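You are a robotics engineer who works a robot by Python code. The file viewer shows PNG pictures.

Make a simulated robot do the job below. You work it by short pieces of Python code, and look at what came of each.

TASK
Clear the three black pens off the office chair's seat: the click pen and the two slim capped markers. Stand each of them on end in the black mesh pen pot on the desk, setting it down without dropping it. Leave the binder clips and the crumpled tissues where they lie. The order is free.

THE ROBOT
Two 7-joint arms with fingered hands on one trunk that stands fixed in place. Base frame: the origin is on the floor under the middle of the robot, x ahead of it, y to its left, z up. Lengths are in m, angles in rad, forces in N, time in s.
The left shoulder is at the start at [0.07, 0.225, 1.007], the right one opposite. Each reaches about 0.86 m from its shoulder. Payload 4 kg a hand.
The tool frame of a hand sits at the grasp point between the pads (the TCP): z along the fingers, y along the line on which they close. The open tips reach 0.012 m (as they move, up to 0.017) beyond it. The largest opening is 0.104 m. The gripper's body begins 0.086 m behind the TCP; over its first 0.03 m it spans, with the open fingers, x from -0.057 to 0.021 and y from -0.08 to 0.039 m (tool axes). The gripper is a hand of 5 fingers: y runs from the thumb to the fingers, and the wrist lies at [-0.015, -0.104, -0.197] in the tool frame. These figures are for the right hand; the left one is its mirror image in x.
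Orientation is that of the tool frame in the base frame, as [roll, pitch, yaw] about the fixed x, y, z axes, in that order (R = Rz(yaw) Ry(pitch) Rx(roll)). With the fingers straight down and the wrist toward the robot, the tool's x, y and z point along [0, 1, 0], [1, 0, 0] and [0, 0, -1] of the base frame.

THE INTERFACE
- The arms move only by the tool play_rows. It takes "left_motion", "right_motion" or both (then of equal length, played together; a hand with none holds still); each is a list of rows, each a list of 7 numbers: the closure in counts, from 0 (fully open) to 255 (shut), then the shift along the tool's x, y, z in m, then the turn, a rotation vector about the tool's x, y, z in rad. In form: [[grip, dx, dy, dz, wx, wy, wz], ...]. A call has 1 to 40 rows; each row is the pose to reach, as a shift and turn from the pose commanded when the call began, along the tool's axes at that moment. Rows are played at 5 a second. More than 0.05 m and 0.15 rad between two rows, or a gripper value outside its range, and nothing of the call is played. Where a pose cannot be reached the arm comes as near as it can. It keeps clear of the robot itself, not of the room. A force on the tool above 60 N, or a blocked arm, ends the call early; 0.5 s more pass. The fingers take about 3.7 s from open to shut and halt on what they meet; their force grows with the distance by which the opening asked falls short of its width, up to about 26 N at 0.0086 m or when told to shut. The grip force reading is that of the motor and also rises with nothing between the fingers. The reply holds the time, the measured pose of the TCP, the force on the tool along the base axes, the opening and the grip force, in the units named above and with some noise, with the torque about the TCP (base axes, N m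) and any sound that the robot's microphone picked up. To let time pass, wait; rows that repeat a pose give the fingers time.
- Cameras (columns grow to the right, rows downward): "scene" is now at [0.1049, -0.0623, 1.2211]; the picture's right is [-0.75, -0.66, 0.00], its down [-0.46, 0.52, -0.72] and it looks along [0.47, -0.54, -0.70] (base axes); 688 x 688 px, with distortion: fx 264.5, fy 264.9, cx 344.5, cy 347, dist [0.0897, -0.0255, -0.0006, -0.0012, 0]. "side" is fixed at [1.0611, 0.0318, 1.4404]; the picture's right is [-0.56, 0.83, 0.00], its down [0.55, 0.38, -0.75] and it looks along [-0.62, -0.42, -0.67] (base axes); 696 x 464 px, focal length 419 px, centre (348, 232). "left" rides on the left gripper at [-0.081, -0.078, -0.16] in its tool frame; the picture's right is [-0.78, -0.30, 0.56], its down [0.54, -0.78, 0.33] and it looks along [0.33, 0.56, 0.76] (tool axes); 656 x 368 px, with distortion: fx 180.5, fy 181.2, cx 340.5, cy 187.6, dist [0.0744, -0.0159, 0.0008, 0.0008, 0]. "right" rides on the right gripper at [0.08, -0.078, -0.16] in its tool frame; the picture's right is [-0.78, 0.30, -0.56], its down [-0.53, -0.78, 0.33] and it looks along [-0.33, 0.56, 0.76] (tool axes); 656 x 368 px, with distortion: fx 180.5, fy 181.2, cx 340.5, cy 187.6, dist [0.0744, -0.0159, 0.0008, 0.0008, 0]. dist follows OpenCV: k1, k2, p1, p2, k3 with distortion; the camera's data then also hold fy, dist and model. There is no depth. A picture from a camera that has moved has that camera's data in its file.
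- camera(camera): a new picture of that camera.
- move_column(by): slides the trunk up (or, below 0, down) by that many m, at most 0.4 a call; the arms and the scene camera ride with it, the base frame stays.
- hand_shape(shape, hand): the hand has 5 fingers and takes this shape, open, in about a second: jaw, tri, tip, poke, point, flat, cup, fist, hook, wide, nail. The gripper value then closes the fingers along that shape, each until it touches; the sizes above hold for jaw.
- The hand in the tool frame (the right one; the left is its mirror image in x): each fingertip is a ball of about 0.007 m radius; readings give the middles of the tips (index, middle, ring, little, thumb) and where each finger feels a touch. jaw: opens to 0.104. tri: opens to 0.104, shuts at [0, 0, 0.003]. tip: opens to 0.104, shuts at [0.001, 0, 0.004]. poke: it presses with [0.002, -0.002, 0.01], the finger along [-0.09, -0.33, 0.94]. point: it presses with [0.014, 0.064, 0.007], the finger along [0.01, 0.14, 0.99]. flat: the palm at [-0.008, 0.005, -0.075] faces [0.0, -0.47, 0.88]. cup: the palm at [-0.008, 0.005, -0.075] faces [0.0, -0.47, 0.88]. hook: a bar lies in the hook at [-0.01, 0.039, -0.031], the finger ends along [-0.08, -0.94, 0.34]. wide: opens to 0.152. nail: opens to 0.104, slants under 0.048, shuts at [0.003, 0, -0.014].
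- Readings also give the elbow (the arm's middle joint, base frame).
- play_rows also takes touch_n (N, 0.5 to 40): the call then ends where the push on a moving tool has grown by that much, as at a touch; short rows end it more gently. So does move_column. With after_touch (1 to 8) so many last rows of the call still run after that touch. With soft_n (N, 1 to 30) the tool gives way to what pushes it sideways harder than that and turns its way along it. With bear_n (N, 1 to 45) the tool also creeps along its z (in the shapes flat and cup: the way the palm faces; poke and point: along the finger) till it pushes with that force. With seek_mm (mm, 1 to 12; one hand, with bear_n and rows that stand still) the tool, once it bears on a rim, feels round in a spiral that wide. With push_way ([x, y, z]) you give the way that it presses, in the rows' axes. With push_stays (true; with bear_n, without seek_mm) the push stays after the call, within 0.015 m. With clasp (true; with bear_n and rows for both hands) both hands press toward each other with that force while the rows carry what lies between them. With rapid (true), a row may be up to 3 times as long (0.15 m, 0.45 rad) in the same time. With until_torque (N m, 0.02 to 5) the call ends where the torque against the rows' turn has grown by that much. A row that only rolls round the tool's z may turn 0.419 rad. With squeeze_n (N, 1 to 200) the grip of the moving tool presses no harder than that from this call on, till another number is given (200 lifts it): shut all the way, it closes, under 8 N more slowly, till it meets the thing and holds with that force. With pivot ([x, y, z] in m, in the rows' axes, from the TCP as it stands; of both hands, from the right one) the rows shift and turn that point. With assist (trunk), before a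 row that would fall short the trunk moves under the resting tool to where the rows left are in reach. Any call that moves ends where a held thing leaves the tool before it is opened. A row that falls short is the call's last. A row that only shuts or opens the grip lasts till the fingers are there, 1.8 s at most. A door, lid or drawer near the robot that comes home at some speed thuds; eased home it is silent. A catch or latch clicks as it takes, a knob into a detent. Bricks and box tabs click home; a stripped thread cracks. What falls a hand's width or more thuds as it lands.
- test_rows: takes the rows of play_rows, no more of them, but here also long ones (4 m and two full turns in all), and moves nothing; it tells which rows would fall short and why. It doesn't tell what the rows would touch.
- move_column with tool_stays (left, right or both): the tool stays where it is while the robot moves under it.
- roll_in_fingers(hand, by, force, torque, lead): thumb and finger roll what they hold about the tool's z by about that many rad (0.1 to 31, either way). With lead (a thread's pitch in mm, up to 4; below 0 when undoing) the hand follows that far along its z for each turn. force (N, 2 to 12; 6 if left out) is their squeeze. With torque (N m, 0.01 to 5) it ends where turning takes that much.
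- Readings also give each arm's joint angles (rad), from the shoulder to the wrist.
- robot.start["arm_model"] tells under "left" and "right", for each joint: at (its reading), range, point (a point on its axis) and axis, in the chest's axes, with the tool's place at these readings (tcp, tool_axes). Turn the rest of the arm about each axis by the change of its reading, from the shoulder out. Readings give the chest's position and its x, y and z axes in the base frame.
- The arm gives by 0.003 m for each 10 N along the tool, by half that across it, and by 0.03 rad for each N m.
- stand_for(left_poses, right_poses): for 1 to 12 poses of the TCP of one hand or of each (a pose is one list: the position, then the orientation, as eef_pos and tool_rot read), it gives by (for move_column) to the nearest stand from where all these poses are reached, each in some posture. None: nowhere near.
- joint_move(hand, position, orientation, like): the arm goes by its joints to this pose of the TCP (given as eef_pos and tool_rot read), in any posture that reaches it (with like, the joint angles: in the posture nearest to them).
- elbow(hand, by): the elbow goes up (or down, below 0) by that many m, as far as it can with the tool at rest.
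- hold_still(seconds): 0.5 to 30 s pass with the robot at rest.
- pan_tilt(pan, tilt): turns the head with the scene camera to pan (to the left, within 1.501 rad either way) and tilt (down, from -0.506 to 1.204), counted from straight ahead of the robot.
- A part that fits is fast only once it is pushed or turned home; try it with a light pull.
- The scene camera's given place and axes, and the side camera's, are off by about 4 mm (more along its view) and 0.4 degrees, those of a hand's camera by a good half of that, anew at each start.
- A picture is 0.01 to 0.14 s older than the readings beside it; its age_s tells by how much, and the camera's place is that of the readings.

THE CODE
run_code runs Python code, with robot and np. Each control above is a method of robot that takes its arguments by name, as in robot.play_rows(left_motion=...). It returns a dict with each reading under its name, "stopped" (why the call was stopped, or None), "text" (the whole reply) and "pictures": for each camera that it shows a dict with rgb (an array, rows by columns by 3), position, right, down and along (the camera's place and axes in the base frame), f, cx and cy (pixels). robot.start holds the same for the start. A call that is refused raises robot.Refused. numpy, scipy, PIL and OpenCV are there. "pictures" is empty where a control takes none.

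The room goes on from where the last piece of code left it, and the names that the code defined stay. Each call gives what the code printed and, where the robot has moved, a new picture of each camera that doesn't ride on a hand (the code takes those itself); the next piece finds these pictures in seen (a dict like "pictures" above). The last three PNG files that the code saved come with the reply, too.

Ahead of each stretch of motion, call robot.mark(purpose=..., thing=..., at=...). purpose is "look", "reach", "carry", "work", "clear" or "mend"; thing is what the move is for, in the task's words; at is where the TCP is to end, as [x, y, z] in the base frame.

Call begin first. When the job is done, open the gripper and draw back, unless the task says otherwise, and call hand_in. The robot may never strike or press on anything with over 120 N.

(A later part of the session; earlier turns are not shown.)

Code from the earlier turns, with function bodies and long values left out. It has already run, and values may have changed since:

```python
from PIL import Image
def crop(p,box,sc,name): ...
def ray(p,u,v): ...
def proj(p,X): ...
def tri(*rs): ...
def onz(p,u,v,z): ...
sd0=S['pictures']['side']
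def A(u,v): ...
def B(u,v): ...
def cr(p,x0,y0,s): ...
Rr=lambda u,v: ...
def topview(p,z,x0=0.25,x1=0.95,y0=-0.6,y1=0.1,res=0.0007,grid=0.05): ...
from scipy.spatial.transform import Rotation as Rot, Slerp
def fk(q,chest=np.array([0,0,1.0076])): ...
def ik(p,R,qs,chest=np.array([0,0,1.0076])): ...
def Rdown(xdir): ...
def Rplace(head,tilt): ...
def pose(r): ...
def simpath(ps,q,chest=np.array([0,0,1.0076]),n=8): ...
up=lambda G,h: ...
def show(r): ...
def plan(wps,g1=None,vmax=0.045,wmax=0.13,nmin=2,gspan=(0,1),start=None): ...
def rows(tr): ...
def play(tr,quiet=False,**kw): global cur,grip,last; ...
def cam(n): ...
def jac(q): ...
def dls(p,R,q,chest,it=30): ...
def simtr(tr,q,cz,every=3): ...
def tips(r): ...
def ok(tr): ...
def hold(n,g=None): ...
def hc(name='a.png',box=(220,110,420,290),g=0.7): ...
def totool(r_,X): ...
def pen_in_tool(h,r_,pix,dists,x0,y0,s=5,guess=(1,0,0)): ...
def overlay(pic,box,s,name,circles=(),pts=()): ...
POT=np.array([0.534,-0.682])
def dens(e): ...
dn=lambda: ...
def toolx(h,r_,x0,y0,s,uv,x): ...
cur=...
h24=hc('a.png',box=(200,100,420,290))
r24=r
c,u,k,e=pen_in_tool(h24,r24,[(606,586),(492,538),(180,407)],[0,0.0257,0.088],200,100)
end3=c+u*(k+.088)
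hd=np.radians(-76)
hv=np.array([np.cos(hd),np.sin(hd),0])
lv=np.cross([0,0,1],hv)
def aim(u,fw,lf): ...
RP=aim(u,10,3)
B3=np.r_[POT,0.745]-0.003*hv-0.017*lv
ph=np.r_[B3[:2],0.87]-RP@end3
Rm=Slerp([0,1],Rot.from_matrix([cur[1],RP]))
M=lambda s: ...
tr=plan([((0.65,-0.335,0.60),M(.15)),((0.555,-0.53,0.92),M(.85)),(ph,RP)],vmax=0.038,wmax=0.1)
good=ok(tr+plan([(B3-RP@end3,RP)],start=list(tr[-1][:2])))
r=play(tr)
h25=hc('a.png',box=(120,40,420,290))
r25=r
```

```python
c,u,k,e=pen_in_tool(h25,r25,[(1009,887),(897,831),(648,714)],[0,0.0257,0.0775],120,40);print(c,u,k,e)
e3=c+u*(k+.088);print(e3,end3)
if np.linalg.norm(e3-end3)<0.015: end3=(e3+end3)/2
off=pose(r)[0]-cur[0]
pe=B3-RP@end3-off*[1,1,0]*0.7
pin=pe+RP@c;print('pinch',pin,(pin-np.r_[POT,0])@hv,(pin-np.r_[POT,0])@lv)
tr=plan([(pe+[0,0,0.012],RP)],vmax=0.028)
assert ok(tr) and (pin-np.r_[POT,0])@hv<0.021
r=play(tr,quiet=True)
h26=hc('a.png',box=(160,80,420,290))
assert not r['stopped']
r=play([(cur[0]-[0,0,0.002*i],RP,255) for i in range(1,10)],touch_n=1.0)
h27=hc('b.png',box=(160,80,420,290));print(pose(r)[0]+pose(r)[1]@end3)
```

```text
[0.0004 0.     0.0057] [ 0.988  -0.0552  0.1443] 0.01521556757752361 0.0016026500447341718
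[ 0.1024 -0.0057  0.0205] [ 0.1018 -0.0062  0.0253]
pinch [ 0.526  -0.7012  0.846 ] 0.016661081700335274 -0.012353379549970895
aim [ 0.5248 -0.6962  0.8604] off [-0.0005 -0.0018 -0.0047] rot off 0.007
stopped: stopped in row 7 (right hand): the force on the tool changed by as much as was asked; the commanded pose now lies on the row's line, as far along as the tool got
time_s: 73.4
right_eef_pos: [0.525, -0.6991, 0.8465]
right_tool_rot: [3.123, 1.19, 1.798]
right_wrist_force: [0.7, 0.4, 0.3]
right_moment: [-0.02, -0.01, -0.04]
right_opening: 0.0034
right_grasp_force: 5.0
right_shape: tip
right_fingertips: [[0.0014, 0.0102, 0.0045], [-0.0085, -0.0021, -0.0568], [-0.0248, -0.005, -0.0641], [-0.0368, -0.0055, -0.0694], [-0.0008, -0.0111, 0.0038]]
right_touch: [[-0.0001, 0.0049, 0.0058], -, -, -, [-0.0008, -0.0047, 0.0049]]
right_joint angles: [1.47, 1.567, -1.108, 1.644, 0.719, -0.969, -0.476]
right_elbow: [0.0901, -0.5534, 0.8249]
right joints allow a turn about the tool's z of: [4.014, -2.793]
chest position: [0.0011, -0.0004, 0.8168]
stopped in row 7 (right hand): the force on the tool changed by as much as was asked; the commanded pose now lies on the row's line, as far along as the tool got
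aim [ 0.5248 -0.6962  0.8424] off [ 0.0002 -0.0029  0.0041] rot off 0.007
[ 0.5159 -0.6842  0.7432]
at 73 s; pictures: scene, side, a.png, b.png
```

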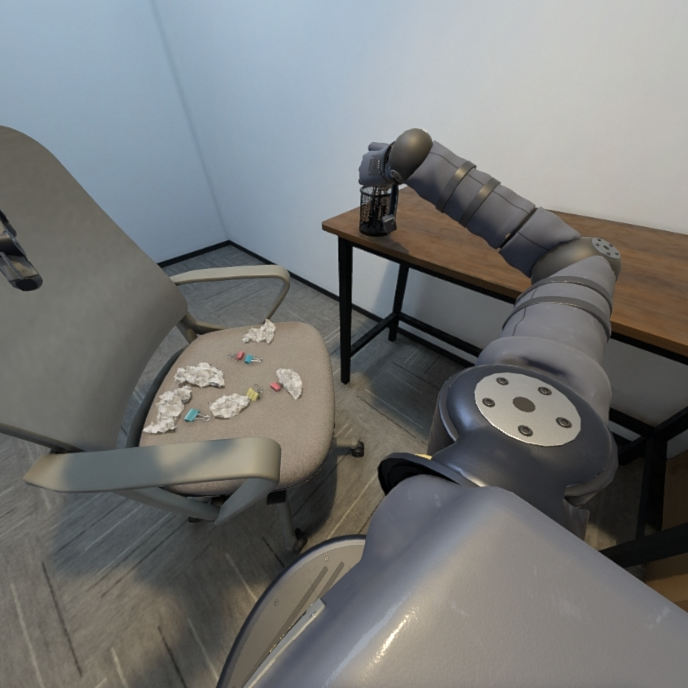

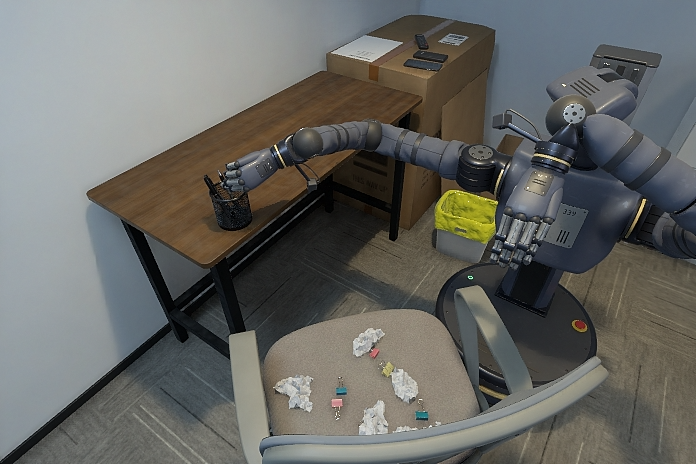

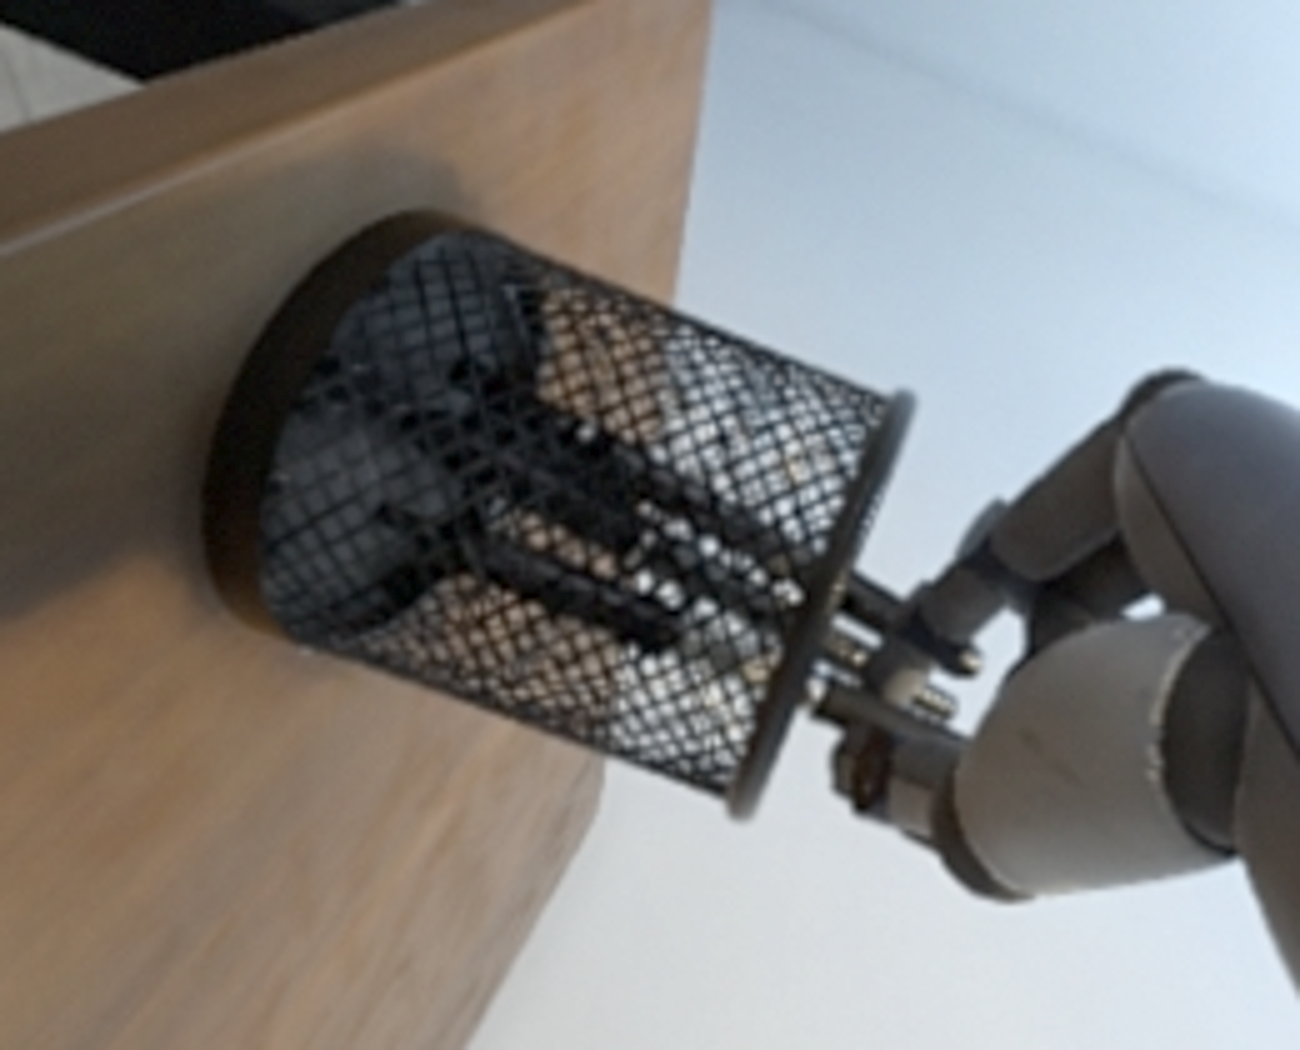

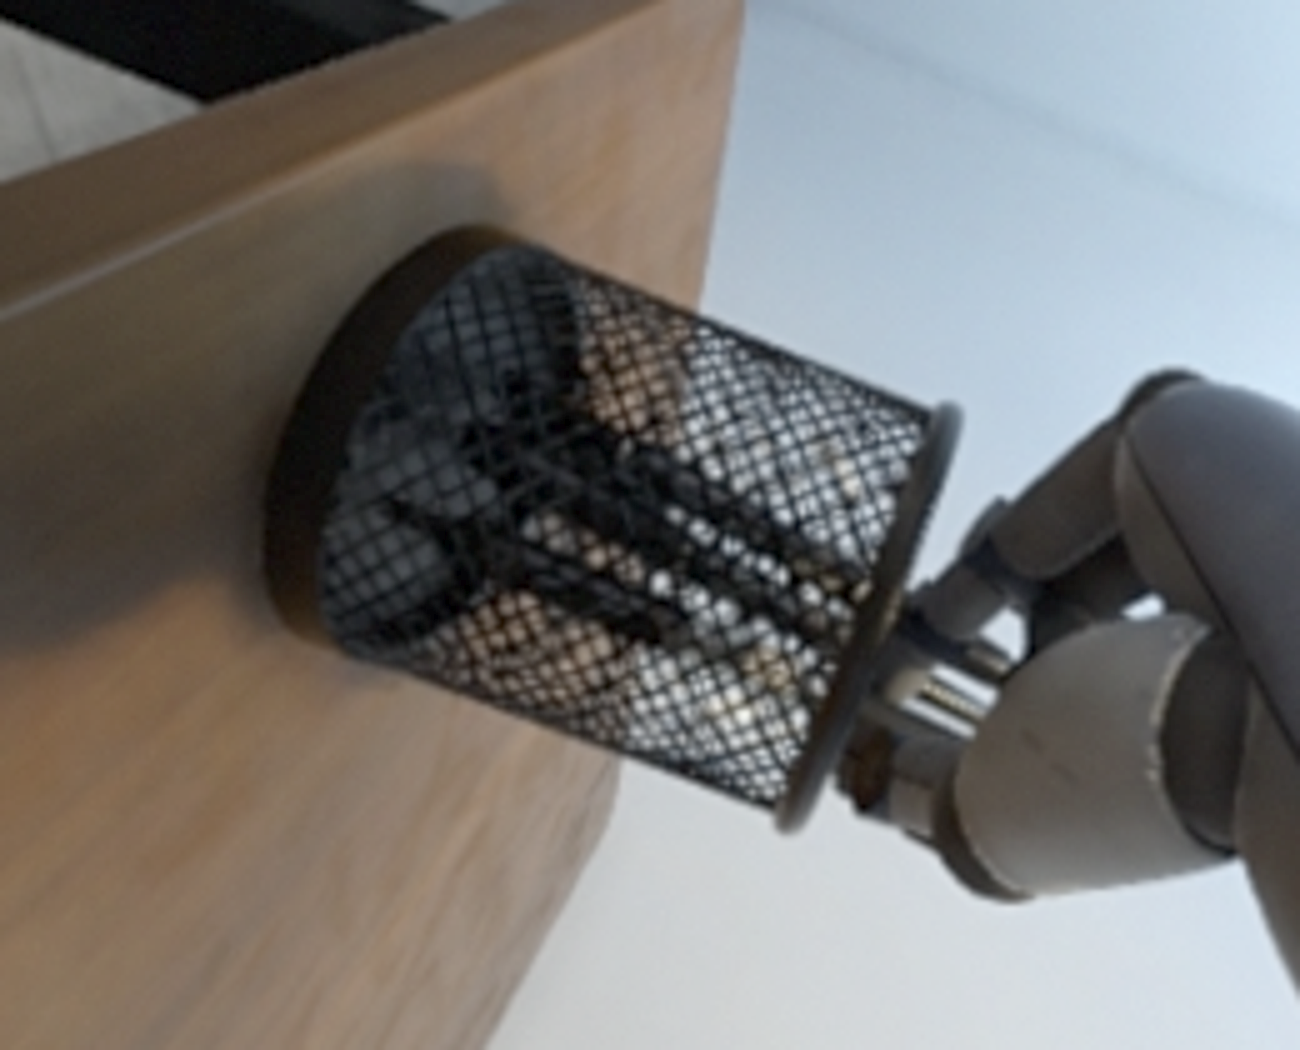

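```python
cur=[np.r_[pe[:2],pose(r)[0][2]],RP]
pb=np.array([0.49,-0.53,0.94])
robot.mark(purpose='clear',thing='click pen',at=[float(a) for a in pb])
p1=cur[0]-0.002*hv+0.002*lv+[0,0,0.0005]
r=play([(p1,RP,255),(p1,RP,210)])
h28=hc('a.png',box=(160,80,420,290))
```

```text
stopped: None
time_s: 75.1
right_eef_pos: [0.526, -0.6949, 0.8475]
right_tool_rot: [3.123, 1.19, 1.798]
right_wrist_force: [-0.4, 0.1, 0.5]
right_moment: [-0.02, 0.04, 0.03]
right_opening: 0.0155
right_grasp_force: 0.0
right_shape: tip
right_fingertips: [[0.0, 0.0165, 0.0042], [-0.008, -0.004, -0.0503], [-0.0245, -0.0082, -0.0555], [-0.035, -0.0078, -0.0619], [-0.0009, -0.0174, 0.0029]]
right_joint angles: [1.471, 1.562, -1.105, 1.648, 0.717, -0.979, -0.475]
right_elbow: [0.0941, -0.5539, 0.8225]
right joints allow a turn about the tool's z of: [4.014, -2.793]
chest position: [0.0011, -0.0004, 0.8168]
aim [ 0.5263 -0.6938  0.847 ] off [-0.0003 -0.0011  0.0005] rot off 0.007
at 75 s; pictures: scene, side, a.png
```

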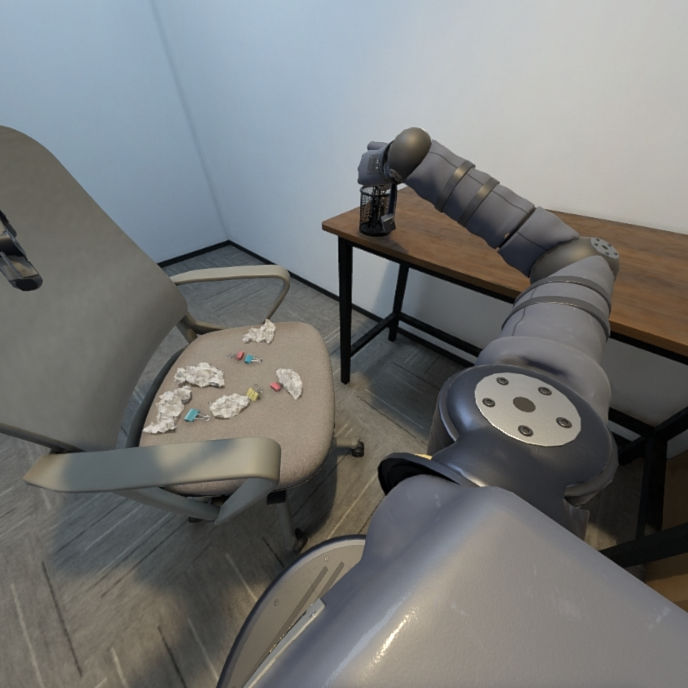

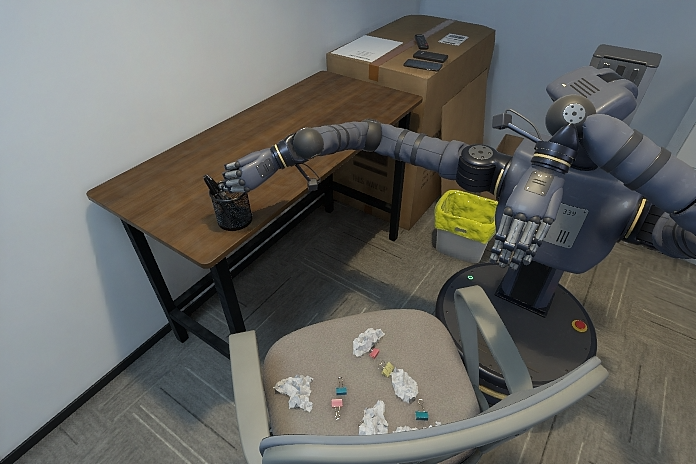

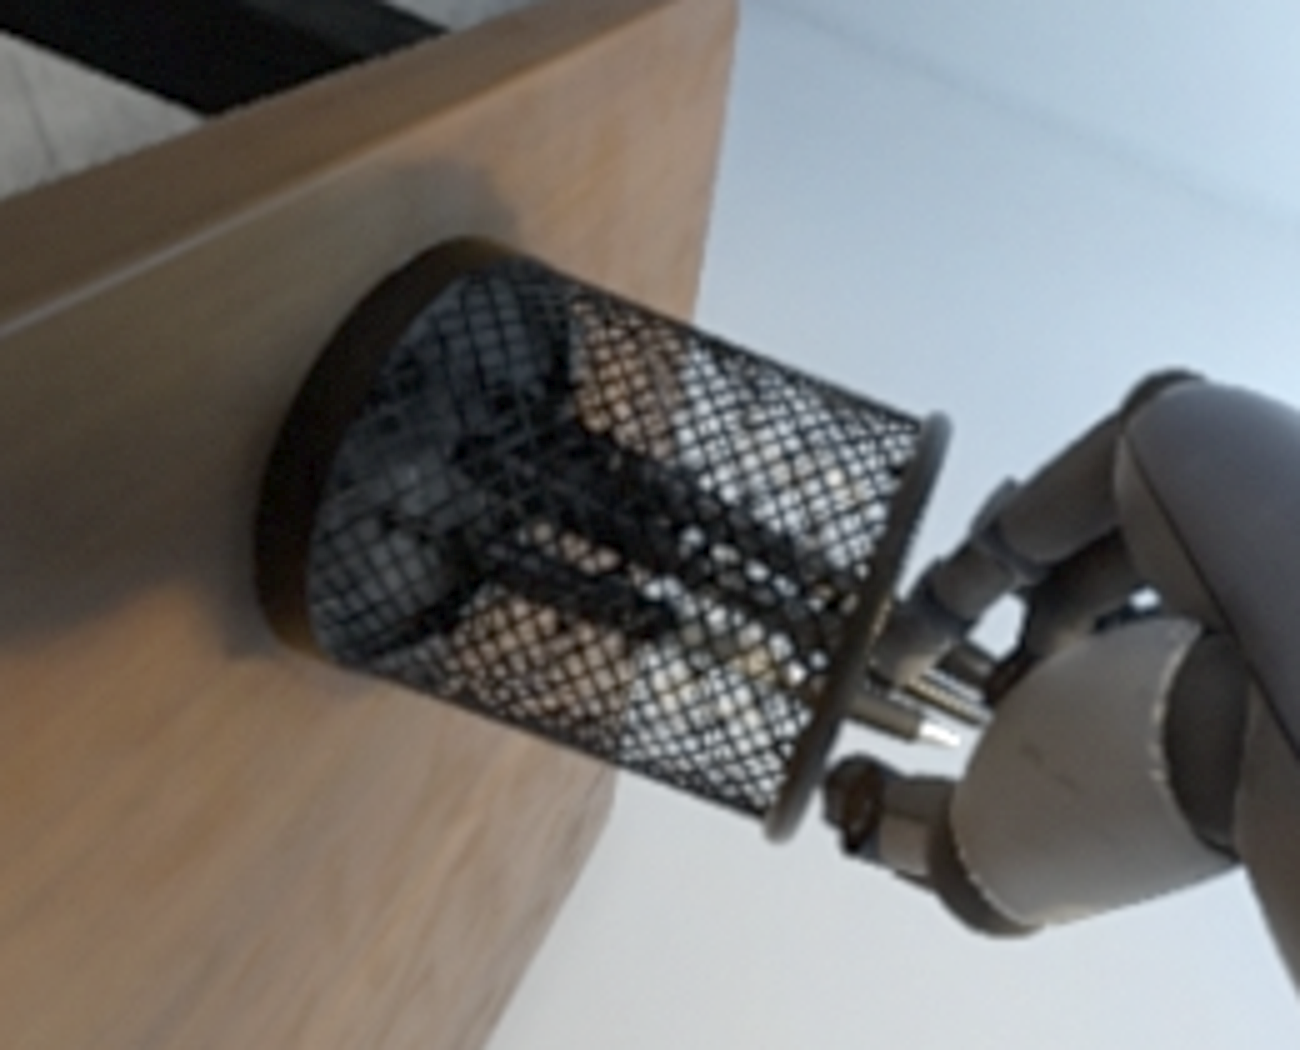

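```python
tr=plan([(cur[0]+[0,0,0.022]-0.012*hv,RP),(cur[0]+[0,0,0.06]-0.07*hv,RP),(pb,RP)],0,vmax=0.025,gspan=(0.35,1))
assert ok(tr)
r=play(tr)
h29=hc('a.png',box=(160,80,420,330))
sdn=cam('side')
Image.fromarray(np.hstack([np.array(Image.fromarray(p['rgb']).crop((180,150,470,450)).resize((870,900),Image.BICUBIC)) for p in (sd0,sdn)])).save('b.png')
crop(cam('scene'),(335,150,425,245),9,'c.png')
```

```text
stopped: None
time_s: 77.8
right_eef_pos: [0.49, -0.5312, 0.9422]
right_tool_rot: [3.123, 1.19, 1.798]
right_wrist_force: [-0.1, 0.5, 1.0]
right_moment: [-0.01, 0.01, -0.03]
right_opening: 0.0975
right_grasp_force: 0.1
right_shape: tip
right_fingertips: [[0.0, 0.058, 0.0029], [-0.0092, -0.004, -0.0473], [-0.025, -0.007, -0.0557], [-0.035, -0.0078, -0.0619], [-0.0004, -0.0583, 0.0022]]
right_joint angles: [1.644, 1.34, -0.911, 1.991, 0.693, -1.637, -0.417]
right_elbow: [0.1567, -0.5432, 0.8366]
right joints allow a turn about the tool's z of: [4.363, -2.269]
chest position: [0.0011, -0.0004, 0.8168]
aim [ 0.49 -0.53  0.94] off [ 0.     -0.0012  0.0022] rot off 0.007
at 78 s; pictures: scene, side, a.png, b.png, c.png
```

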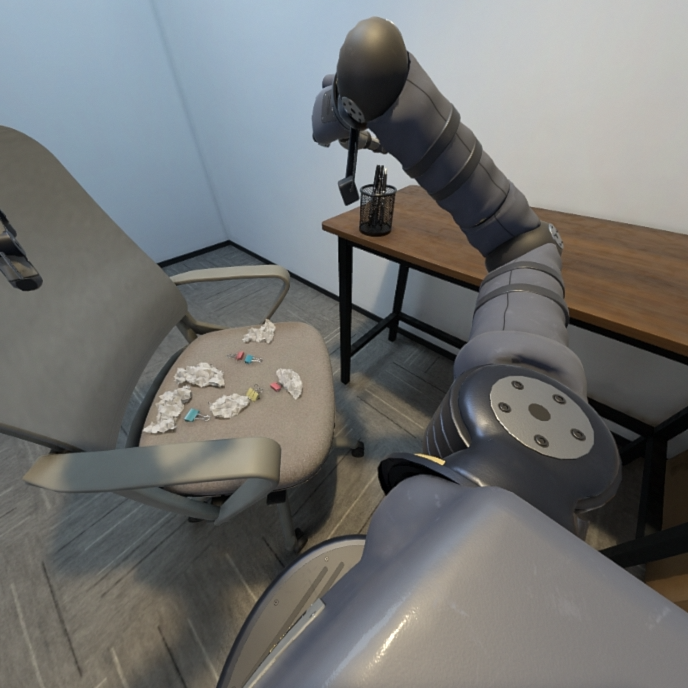

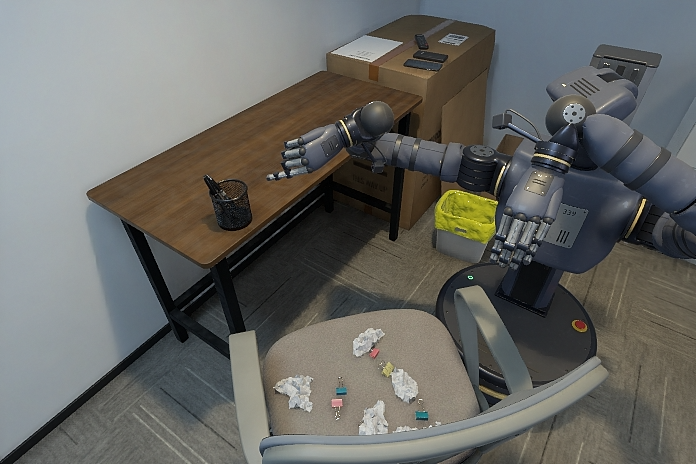

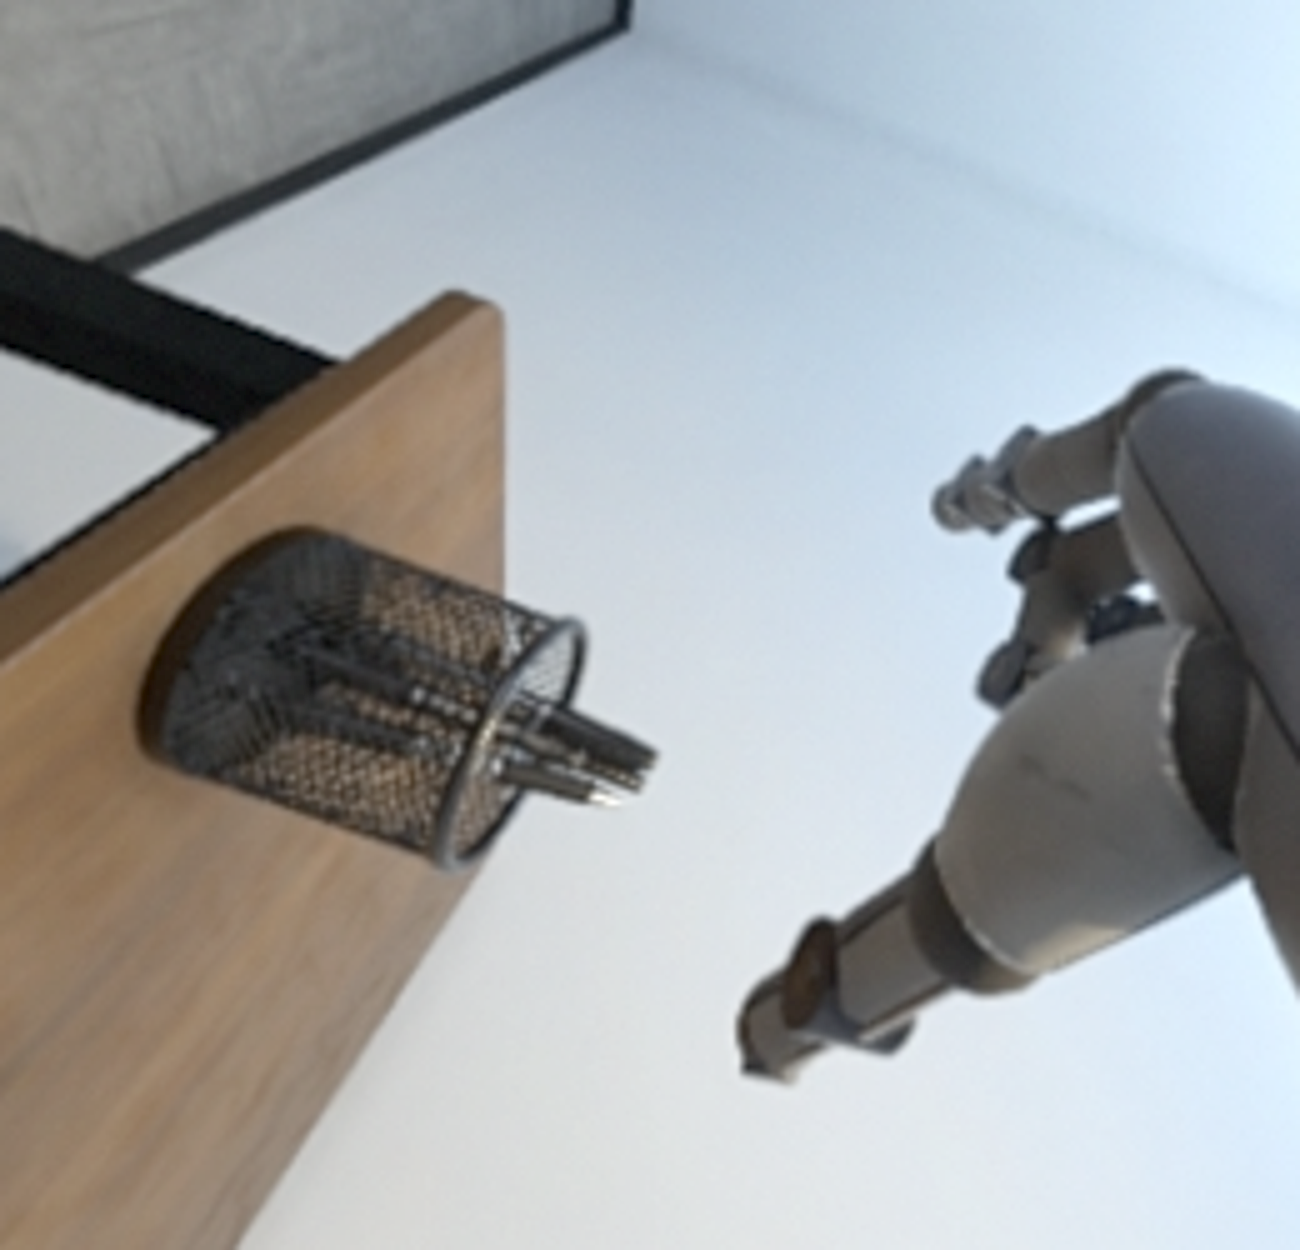

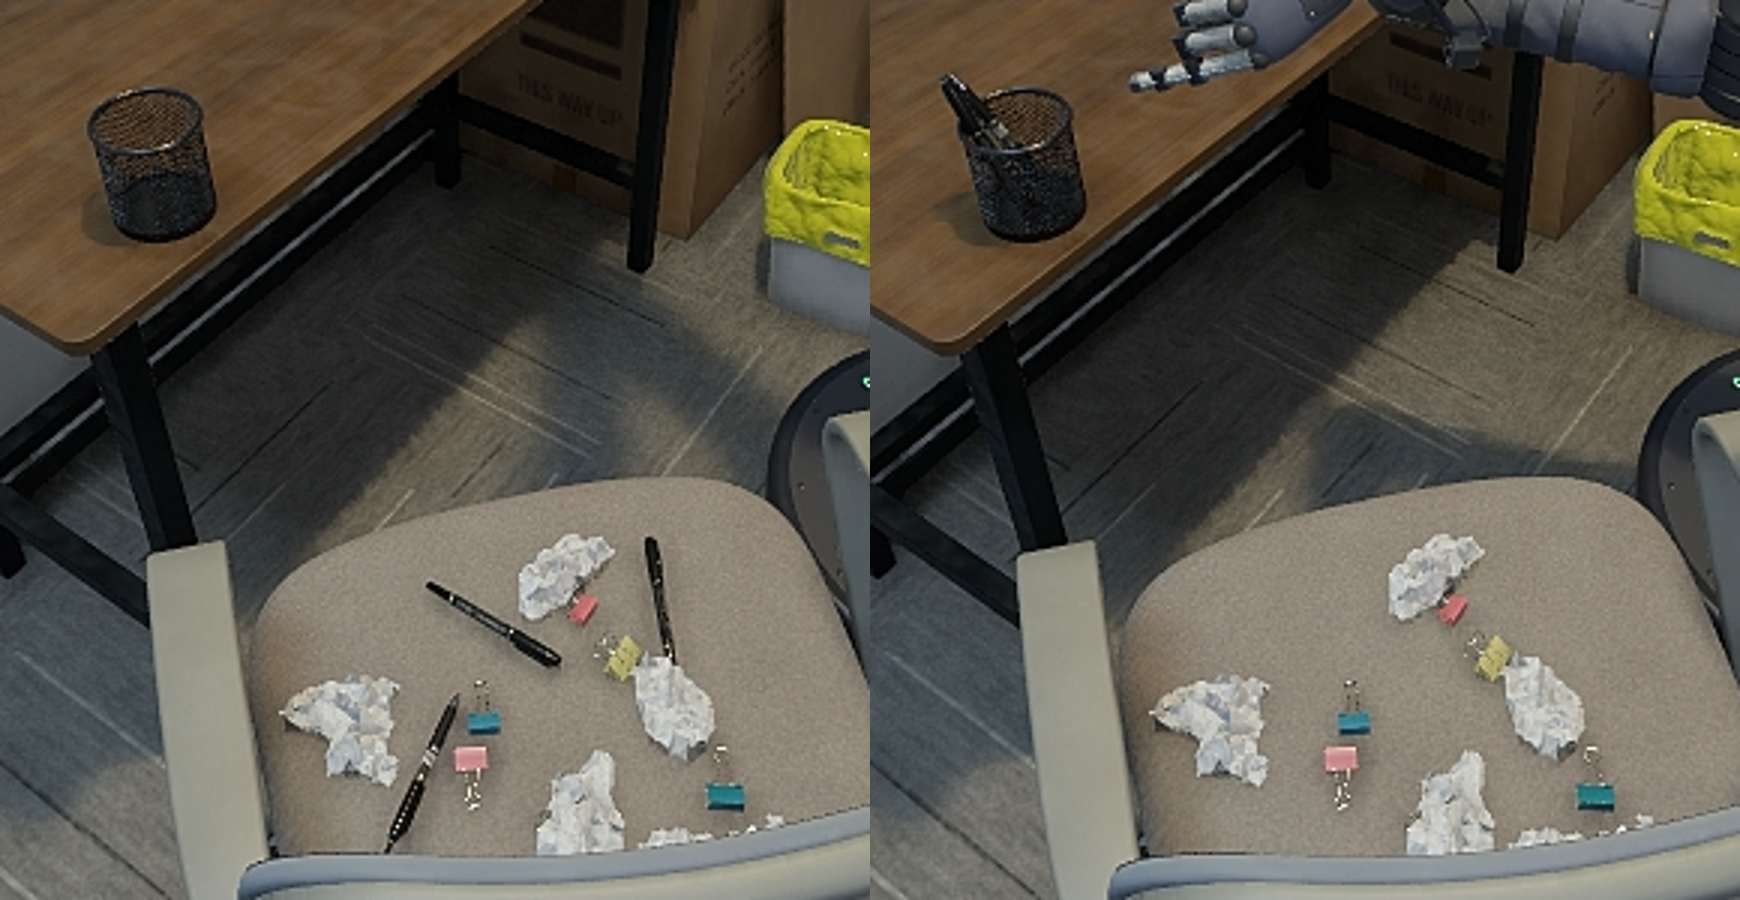

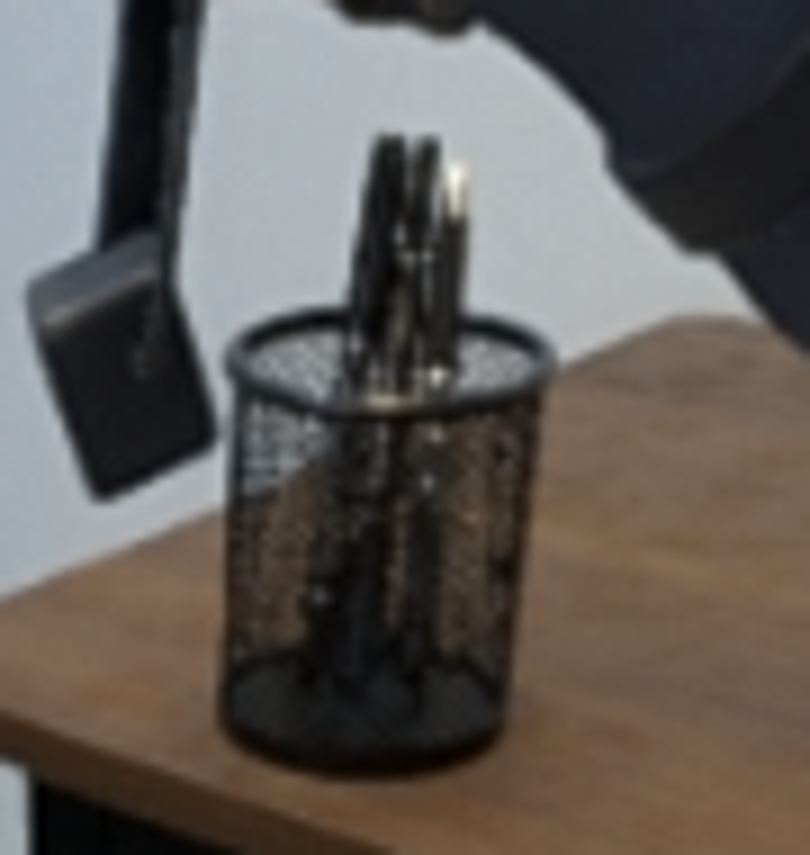

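Request:
hand_in()

```text
Handed in.
```

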